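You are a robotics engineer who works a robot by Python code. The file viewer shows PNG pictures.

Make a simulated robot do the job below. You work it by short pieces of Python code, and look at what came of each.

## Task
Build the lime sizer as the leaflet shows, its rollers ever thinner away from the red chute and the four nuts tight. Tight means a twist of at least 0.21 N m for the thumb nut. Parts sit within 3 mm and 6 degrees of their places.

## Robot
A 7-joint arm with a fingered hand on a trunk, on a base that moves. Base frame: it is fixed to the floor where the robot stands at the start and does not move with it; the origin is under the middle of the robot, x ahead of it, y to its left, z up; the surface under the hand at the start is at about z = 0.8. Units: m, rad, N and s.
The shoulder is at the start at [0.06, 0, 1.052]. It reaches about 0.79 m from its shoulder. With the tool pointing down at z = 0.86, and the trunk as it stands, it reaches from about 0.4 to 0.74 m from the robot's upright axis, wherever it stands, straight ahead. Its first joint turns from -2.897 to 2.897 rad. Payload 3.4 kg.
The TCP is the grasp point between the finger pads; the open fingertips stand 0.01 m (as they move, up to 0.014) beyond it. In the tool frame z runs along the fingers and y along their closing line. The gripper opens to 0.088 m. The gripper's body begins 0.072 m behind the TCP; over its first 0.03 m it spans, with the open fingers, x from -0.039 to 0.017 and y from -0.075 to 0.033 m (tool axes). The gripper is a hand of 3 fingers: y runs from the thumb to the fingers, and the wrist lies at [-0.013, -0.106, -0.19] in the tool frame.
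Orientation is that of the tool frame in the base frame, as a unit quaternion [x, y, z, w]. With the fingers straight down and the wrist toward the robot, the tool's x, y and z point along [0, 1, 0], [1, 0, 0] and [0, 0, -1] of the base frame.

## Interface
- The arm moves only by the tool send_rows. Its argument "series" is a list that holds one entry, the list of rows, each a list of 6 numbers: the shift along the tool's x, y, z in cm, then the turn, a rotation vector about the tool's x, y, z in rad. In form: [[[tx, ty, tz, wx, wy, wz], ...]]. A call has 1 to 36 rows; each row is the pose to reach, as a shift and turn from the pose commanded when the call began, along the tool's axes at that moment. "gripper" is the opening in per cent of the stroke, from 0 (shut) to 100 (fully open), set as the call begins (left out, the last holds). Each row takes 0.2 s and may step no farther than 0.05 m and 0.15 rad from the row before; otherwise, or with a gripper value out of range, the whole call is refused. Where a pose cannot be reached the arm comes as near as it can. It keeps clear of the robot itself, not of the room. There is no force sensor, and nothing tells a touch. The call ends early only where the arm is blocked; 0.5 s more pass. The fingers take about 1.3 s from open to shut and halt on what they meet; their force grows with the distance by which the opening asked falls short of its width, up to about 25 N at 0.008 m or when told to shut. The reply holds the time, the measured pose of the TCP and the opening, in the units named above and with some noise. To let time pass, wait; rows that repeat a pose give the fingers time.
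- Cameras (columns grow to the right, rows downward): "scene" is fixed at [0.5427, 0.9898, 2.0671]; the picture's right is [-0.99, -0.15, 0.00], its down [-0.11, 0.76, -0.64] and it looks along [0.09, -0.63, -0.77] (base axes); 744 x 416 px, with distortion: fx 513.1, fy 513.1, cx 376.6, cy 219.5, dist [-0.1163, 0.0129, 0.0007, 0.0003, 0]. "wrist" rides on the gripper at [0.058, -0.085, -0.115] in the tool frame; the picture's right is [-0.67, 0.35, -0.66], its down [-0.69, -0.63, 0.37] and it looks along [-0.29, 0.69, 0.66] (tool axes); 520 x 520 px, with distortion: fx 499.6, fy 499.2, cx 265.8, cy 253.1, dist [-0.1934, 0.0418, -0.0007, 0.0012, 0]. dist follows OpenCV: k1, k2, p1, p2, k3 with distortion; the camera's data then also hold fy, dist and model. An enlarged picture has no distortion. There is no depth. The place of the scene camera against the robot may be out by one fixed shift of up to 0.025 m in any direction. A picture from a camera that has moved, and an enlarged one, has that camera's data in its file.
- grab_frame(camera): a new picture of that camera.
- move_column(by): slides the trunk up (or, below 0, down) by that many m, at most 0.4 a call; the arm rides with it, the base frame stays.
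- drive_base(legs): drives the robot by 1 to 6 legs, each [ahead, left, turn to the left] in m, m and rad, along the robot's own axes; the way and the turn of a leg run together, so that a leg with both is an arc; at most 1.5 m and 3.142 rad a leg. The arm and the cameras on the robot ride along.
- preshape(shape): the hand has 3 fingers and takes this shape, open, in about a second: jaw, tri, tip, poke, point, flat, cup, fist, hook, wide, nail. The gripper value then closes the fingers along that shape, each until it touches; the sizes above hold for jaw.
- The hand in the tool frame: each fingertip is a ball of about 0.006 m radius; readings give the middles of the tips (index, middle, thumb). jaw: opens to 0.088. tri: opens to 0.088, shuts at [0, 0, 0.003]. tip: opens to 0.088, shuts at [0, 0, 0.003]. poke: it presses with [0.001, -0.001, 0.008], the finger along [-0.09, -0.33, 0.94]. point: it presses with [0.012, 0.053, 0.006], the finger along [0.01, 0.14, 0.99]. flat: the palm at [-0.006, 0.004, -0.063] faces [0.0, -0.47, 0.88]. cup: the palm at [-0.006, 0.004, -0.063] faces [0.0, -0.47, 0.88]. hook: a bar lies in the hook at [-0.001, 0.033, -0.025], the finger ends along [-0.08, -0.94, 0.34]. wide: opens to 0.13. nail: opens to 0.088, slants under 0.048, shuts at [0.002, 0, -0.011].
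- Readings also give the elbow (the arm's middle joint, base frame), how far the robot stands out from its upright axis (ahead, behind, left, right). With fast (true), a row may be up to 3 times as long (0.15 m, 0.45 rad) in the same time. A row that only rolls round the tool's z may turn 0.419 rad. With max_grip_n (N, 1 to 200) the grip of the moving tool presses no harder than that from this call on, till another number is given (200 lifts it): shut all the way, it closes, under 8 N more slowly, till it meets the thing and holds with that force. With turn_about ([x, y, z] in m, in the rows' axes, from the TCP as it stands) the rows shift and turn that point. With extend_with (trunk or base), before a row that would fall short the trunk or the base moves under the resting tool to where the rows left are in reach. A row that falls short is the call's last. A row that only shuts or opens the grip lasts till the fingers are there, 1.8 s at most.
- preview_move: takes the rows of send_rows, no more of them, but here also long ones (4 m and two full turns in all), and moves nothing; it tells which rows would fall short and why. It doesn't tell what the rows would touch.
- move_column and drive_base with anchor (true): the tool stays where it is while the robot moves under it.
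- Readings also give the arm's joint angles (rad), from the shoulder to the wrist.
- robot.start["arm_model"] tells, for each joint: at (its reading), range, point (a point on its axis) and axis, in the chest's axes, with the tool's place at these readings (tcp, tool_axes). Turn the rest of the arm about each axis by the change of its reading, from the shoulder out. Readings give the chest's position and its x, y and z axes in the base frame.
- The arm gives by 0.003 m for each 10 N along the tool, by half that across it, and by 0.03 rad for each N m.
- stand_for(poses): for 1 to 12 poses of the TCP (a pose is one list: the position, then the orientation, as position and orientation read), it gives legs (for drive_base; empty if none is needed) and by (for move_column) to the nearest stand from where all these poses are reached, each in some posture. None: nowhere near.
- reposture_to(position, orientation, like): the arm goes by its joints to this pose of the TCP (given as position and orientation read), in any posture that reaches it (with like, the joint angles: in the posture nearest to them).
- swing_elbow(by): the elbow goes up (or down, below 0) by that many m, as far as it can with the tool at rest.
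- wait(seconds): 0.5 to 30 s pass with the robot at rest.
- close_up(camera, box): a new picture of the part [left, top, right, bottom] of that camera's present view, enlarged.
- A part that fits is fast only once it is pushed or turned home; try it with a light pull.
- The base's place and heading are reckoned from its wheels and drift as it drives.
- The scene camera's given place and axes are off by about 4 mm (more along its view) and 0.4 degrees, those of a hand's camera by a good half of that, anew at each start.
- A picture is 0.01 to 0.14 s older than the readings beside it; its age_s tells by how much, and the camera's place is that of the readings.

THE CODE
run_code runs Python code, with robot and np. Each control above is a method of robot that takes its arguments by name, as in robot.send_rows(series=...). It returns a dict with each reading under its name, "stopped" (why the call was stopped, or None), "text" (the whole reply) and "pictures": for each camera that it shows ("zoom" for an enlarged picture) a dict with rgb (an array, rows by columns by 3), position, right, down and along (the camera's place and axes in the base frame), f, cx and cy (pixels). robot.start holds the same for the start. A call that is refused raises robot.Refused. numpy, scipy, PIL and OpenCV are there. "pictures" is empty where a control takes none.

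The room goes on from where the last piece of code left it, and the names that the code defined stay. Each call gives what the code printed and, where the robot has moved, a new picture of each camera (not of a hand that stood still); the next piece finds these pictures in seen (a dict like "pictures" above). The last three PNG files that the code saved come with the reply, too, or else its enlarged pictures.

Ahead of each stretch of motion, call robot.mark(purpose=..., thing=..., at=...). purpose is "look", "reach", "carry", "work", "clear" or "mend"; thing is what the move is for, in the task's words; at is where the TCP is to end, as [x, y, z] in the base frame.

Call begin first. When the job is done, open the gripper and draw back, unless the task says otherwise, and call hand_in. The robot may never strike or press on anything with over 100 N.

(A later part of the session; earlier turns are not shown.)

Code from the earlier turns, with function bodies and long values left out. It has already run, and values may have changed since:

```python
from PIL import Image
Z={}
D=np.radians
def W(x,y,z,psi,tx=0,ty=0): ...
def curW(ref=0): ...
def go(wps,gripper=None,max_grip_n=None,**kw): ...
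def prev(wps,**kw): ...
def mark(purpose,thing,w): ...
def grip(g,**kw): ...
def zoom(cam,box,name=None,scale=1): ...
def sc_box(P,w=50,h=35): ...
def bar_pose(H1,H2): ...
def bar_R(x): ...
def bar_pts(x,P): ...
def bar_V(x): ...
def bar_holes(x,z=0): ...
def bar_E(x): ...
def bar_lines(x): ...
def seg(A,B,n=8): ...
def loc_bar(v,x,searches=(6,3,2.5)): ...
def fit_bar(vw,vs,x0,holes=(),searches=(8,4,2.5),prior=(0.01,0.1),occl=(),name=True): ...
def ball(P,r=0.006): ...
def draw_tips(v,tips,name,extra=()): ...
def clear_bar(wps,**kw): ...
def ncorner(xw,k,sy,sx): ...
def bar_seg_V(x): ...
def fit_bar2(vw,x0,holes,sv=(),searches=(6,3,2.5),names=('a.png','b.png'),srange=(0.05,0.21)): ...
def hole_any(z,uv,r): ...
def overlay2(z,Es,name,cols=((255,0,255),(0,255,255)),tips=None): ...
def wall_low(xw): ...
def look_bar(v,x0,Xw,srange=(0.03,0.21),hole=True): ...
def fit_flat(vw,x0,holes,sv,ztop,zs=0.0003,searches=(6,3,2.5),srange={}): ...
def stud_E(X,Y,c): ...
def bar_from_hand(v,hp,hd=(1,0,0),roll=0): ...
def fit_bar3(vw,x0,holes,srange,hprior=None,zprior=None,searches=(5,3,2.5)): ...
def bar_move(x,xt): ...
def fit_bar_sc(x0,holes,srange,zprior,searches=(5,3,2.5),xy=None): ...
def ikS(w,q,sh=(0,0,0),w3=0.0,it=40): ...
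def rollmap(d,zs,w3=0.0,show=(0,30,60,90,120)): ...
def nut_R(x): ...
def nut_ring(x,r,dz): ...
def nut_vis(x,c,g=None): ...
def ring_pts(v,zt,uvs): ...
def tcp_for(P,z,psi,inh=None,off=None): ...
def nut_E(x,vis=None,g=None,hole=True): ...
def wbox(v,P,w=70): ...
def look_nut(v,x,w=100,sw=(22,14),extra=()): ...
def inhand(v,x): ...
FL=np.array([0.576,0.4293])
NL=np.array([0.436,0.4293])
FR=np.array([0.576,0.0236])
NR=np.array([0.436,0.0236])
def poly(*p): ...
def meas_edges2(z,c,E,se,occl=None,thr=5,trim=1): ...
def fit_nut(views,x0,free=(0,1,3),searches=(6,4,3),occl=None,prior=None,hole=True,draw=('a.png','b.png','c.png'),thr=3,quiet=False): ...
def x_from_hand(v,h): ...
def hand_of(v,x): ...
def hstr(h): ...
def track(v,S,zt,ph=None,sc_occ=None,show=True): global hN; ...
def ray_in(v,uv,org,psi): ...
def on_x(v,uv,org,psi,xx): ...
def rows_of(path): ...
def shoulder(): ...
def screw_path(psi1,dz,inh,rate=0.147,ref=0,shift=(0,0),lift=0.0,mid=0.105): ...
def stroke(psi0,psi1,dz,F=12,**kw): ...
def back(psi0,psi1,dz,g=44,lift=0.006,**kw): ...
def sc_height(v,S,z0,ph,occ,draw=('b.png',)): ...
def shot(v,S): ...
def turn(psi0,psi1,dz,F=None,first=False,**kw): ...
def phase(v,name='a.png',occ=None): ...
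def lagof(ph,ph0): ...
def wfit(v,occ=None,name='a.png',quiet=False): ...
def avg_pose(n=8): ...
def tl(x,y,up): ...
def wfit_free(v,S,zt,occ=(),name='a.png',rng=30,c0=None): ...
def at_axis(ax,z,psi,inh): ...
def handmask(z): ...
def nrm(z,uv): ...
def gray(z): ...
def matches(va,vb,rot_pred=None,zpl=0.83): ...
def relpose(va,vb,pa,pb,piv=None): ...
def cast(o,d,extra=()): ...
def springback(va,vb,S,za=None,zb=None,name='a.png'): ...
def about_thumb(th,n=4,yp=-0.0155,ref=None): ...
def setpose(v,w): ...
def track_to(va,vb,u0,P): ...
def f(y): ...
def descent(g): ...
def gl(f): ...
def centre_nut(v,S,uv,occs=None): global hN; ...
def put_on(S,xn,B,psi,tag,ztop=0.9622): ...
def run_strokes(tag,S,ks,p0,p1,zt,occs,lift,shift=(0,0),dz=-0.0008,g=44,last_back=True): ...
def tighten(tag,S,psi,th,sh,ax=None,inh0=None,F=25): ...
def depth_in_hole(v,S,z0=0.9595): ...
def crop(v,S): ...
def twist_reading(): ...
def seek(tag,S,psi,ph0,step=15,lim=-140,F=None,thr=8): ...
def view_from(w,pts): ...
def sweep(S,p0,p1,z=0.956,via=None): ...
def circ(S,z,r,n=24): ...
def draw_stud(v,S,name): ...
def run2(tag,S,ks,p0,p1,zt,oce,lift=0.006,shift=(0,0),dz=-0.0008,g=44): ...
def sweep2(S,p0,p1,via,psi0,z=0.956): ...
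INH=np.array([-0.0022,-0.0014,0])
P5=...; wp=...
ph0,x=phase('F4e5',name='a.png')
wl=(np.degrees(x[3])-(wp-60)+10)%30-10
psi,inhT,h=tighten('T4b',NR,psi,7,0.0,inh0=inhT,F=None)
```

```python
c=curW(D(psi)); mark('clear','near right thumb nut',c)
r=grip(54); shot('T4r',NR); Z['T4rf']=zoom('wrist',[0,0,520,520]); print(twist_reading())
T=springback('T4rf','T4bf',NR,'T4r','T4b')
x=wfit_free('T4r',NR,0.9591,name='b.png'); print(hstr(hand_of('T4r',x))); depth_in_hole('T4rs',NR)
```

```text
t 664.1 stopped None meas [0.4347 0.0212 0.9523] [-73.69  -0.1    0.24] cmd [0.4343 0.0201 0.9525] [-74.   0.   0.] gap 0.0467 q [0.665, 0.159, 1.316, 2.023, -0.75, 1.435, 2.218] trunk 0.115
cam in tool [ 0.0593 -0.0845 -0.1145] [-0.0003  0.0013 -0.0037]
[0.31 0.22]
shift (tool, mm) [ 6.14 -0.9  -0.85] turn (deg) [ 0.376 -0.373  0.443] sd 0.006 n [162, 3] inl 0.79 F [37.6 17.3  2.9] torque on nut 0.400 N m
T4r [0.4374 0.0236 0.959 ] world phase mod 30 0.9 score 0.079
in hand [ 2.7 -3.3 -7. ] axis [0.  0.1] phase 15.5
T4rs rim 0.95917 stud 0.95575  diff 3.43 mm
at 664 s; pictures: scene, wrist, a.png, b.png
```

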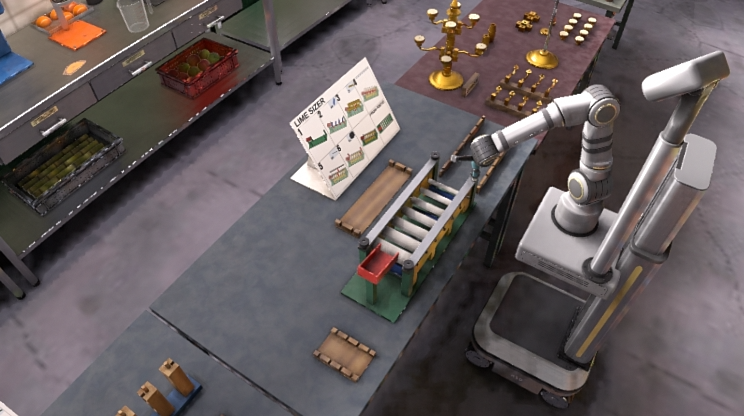

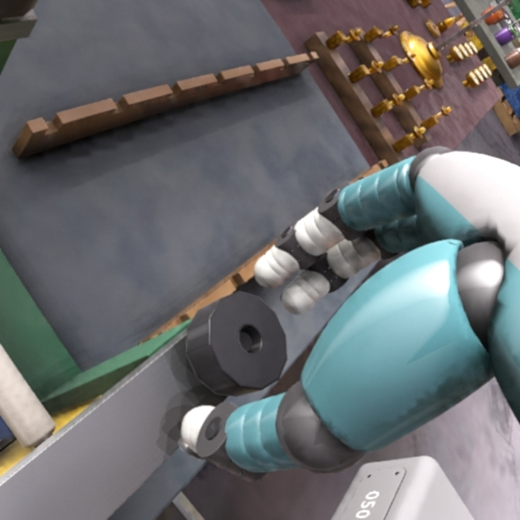

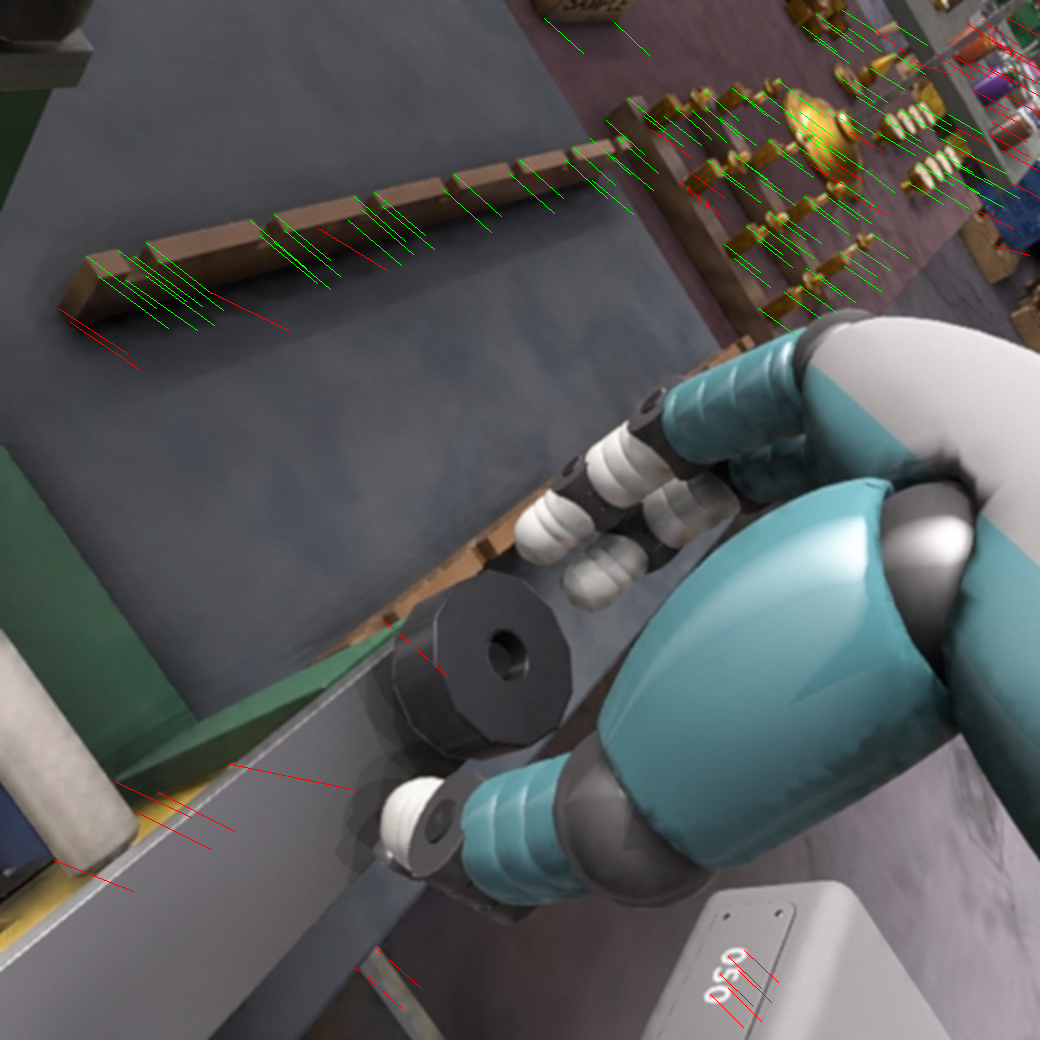

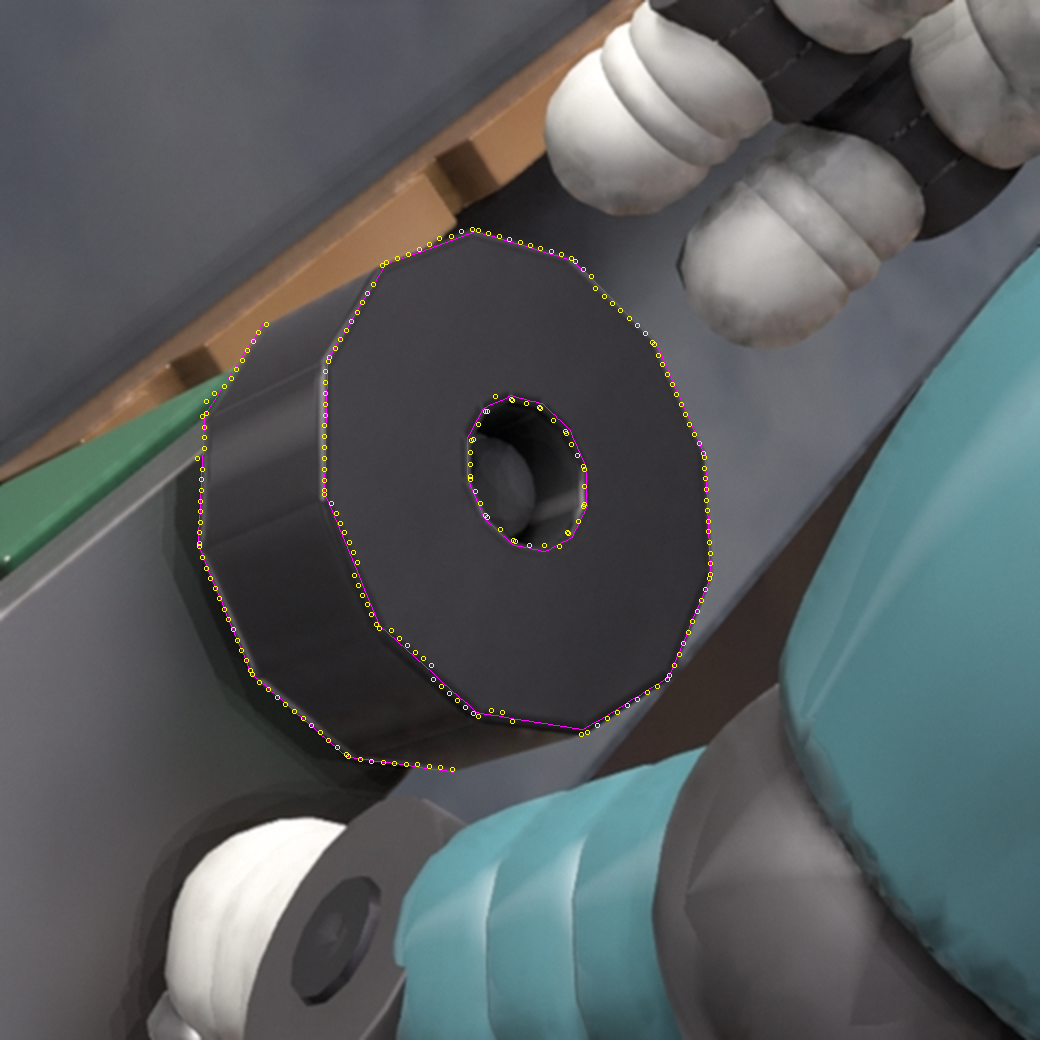

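```python
c=curW(D(psi)); wE=W(0.43,-0.11,1.09,-35)
wps=[c+W(0,0,0.06,0),wE]
prev(wps,psi0=psi,blend=0.03,end=0.02)
mark('clear','lime sizer',wE)
r=go(wps,gripper=100,max_grip_n=200,psi0=psi,blend=0.03,end=0.02)
Z['fin']=zoom('scene',[325,145,505,330]); Z['finL']=zoom('scene',[285,50,410,205])
Z['finA']=zoom('scene',[350,205,450,290]); Z['finB']=zoom('scene',[395,145,495,230])
for k,n in (('fin','a.png'),('finA','b.png'),('finB','c.png')):
    im=Image.fromarray(Z[k]['rgb']); im.resize((im.width*2,im.height*2),Image.BICUBIC).save(n)
```

```text
8 rows: every row is in reach
fingertips at the last pose, as now bent (base frame): [[0.355, -0.307, 1.087], [0.343, -0.315, 1.087], [0.321, -0.257, 1.088]]
8 rows
t 666.2 stopped None meas [ 0.431  -0.1086  1.0896] [-34.72   0.     0.  ] cmd [ 0.43 -0.11  1.09] [-35.   0.   0.] gap 0.0878 q [0.382, -0.508, 0.281, 2.061, -0.204, 1.012, 0.585] trunk 0.115
at 666 s; pictures: scene, wrist, a.png, b.png, c.png
```

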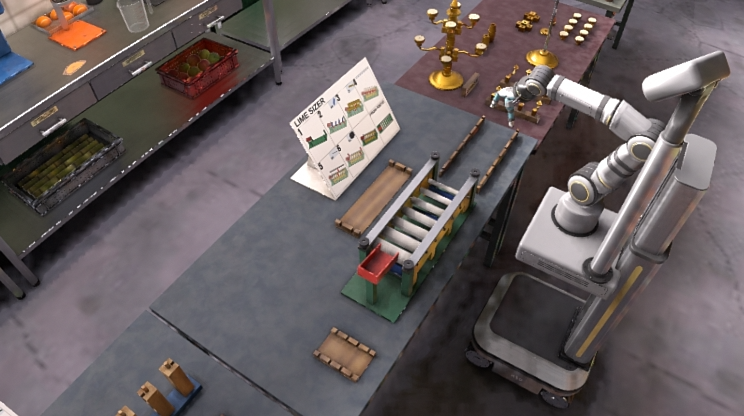

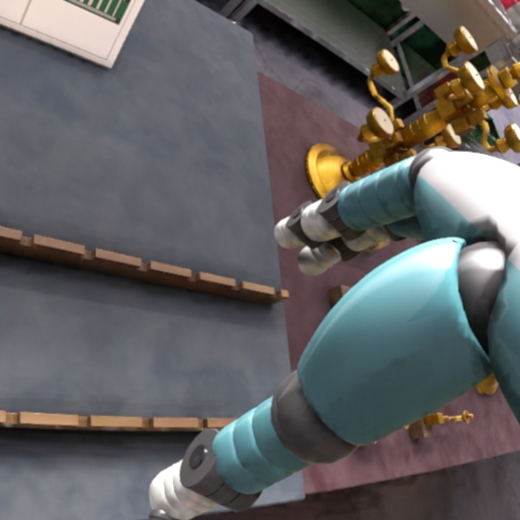

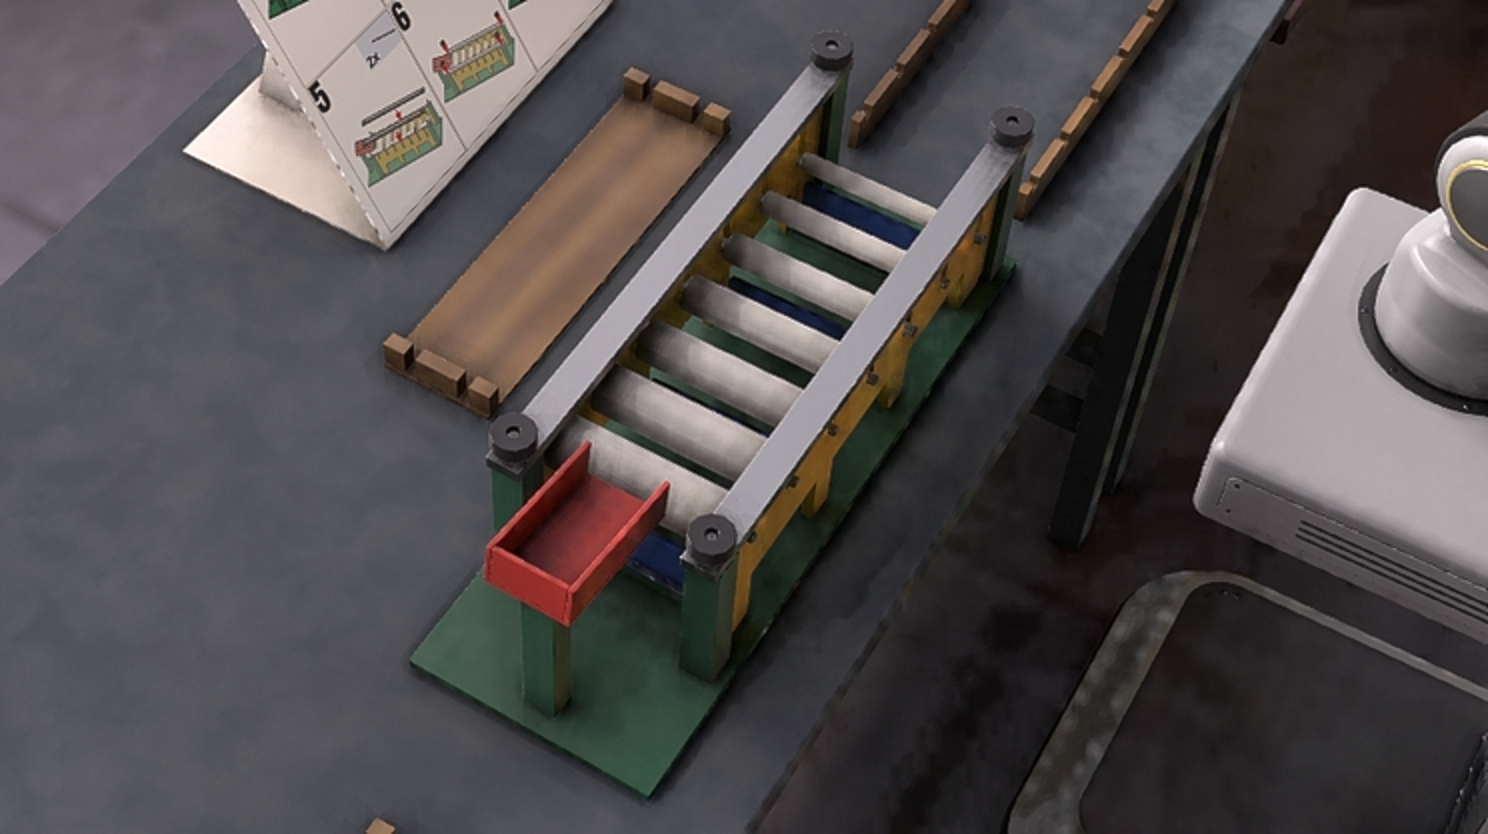

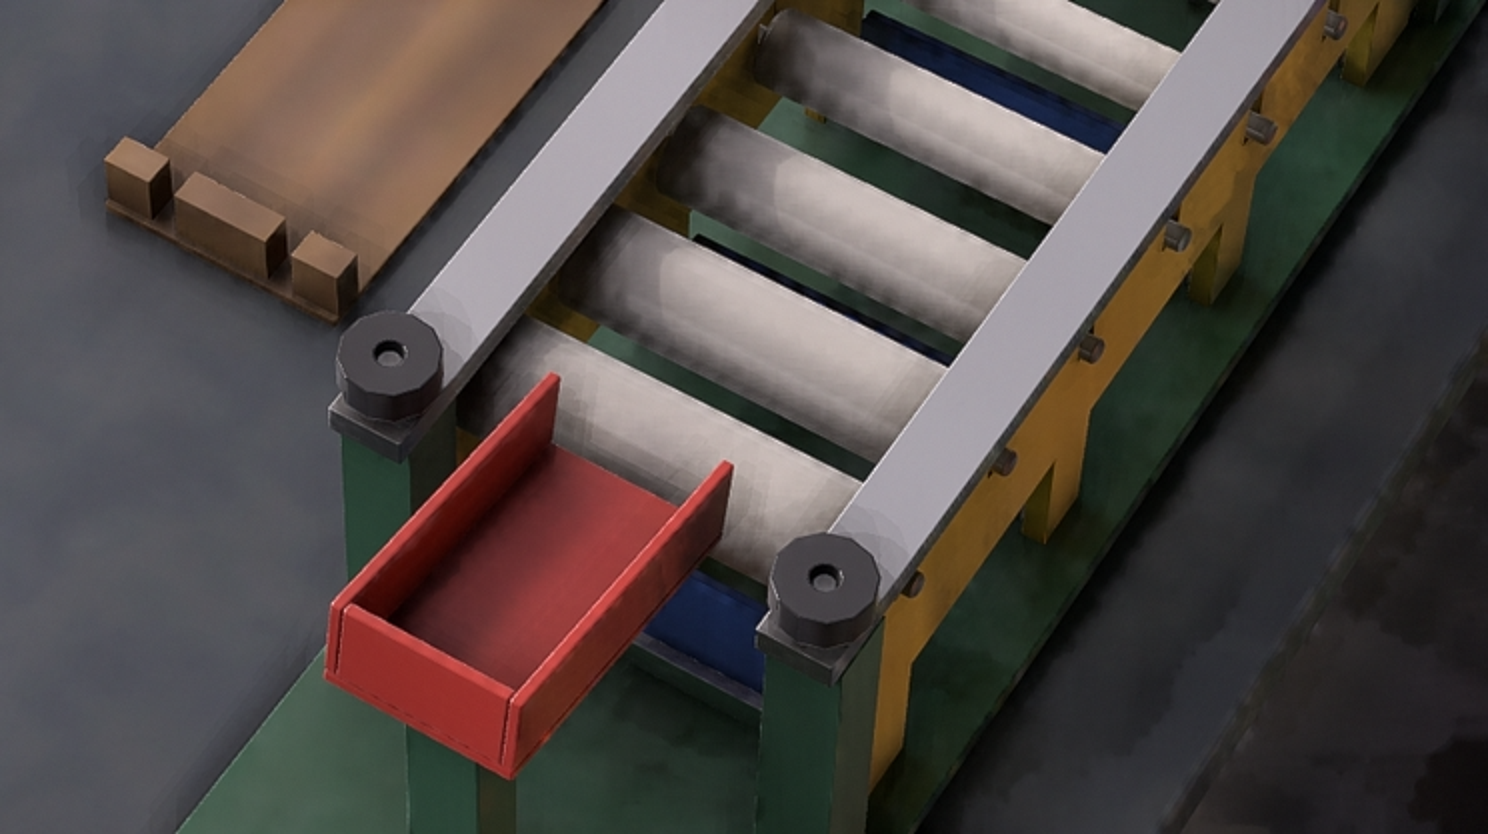

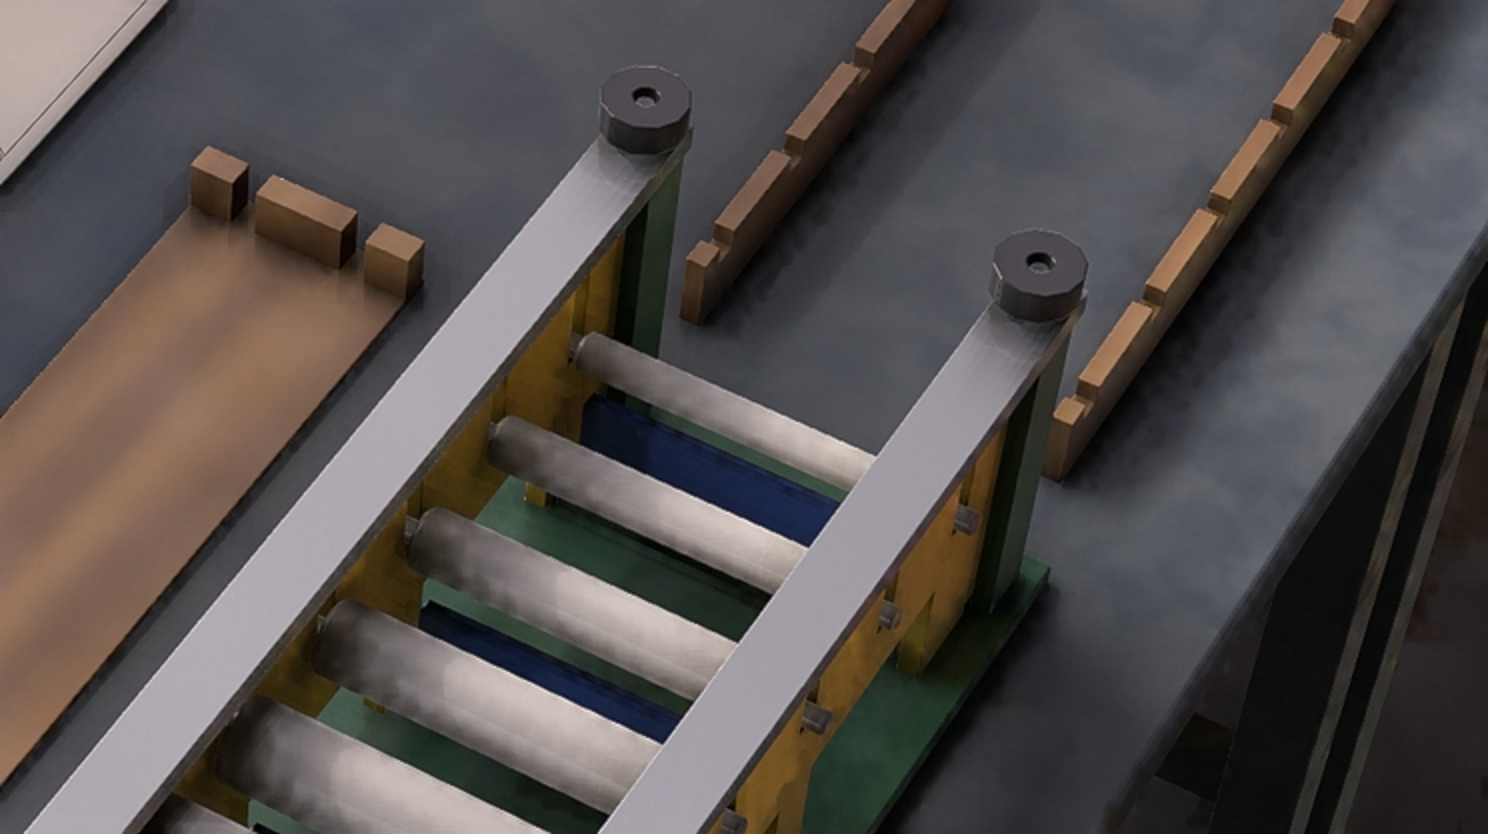

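```python
for nm,S in (('FL',FL),('NL',NL),('FR',FR),('NR',NR)):
    Z['z'+nm]=zoom('scene',sc_box(np.r_[S,0.962],24,15)); best=None
    for ph in (0,10,20):
        x=fit_nut(['z'+nm],np.r_[S,0.9592,D(ph),0,0],free=(0,2,3),searches=(6,4,3),quiet=True)
    print(nm,x[:3]); depth_in_hole('z'+nm,S)
a=robot.start['pictures']['scene']['rgb']; b=robot.grab_frame(camera='scene')['pictures']['scene']['rgb']
Image.fromarray(np.vstack([a,b])).resize((1116,1248),Image.BICUBIC).save('a.png')
im=Image.fromarray(Z['finL']['rgb']); im.resize((im.width*2,im.height*2),Image.BICUBIC).save('b.png')
```

```text
FL [0.5757 0.4293 0.9594]
zFL rim 0.95903 stud 0.95577  diff 3.25 mm
NL [0.4356 0.4293 0.9594]
zNL rim 0.95883 stud 0.95562  diff 3.20 mm
FR [0.5759 0.0236 0.9591]
zFR rim 0.95903 stud 0.95580  diff 3.23 mm
NR [0.4357 0.0236 0.959 ]
zNR rim 0.95903 stud 0.95570  diff 3.33 mm
at 666 s; pictures: a.png, b.png
```

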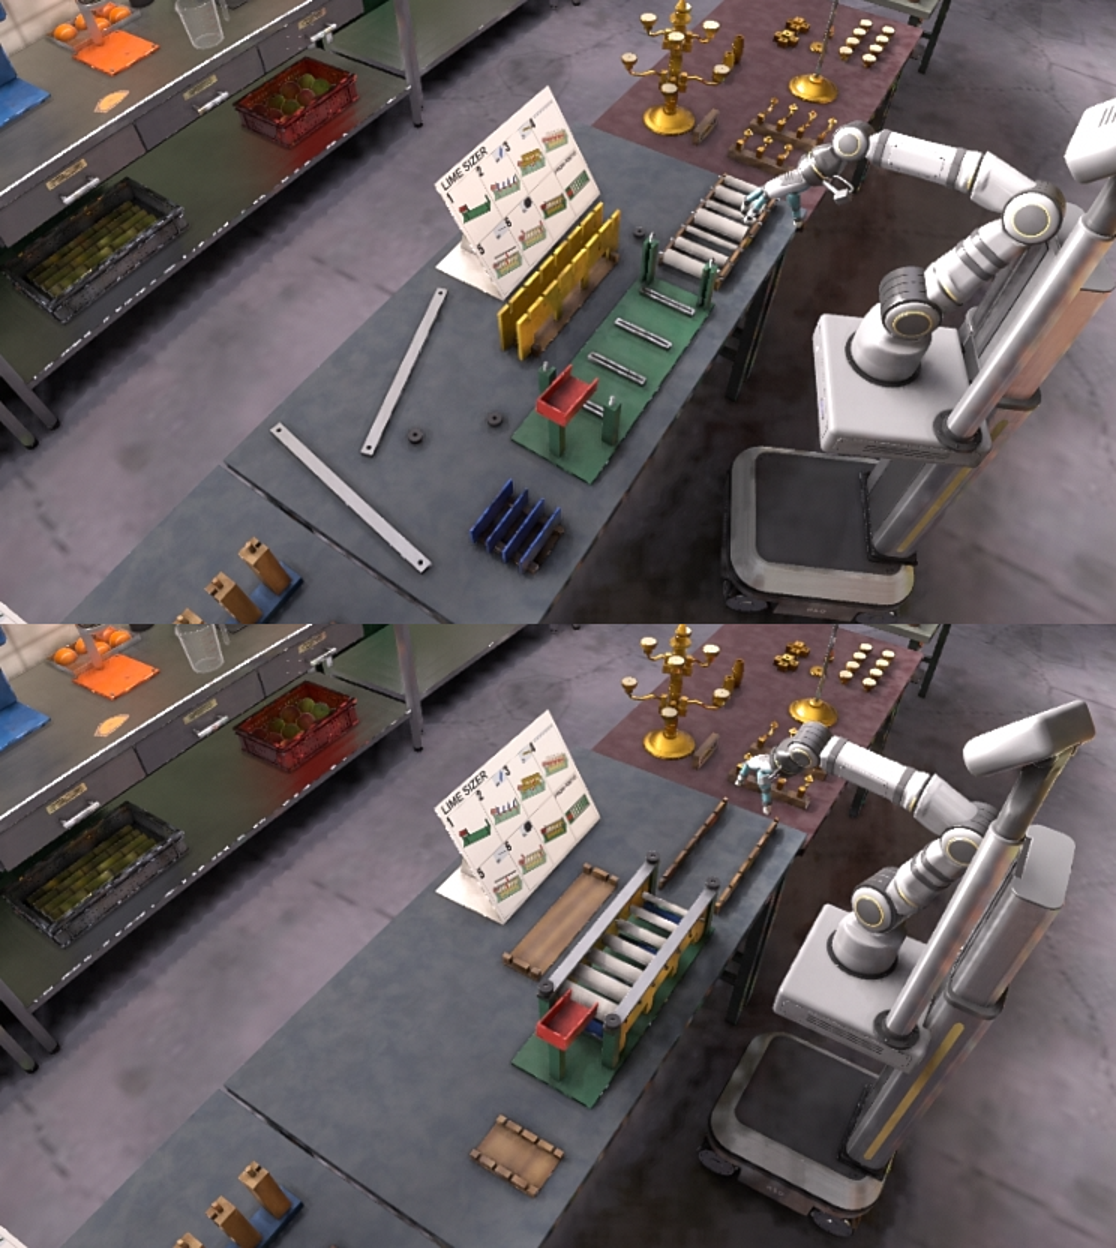

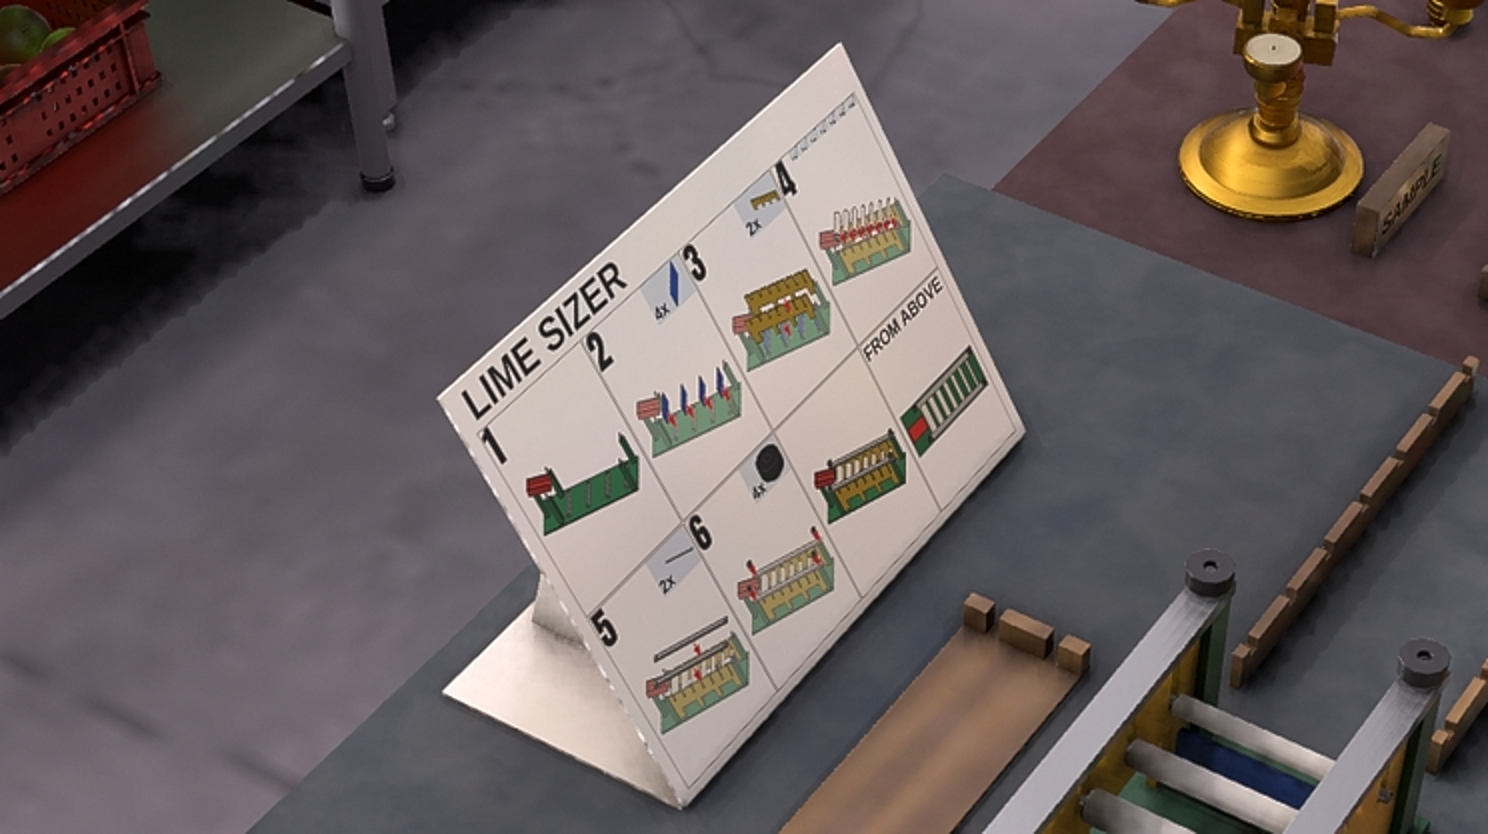

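Request:
hand_in()

```text
Handed in.
```

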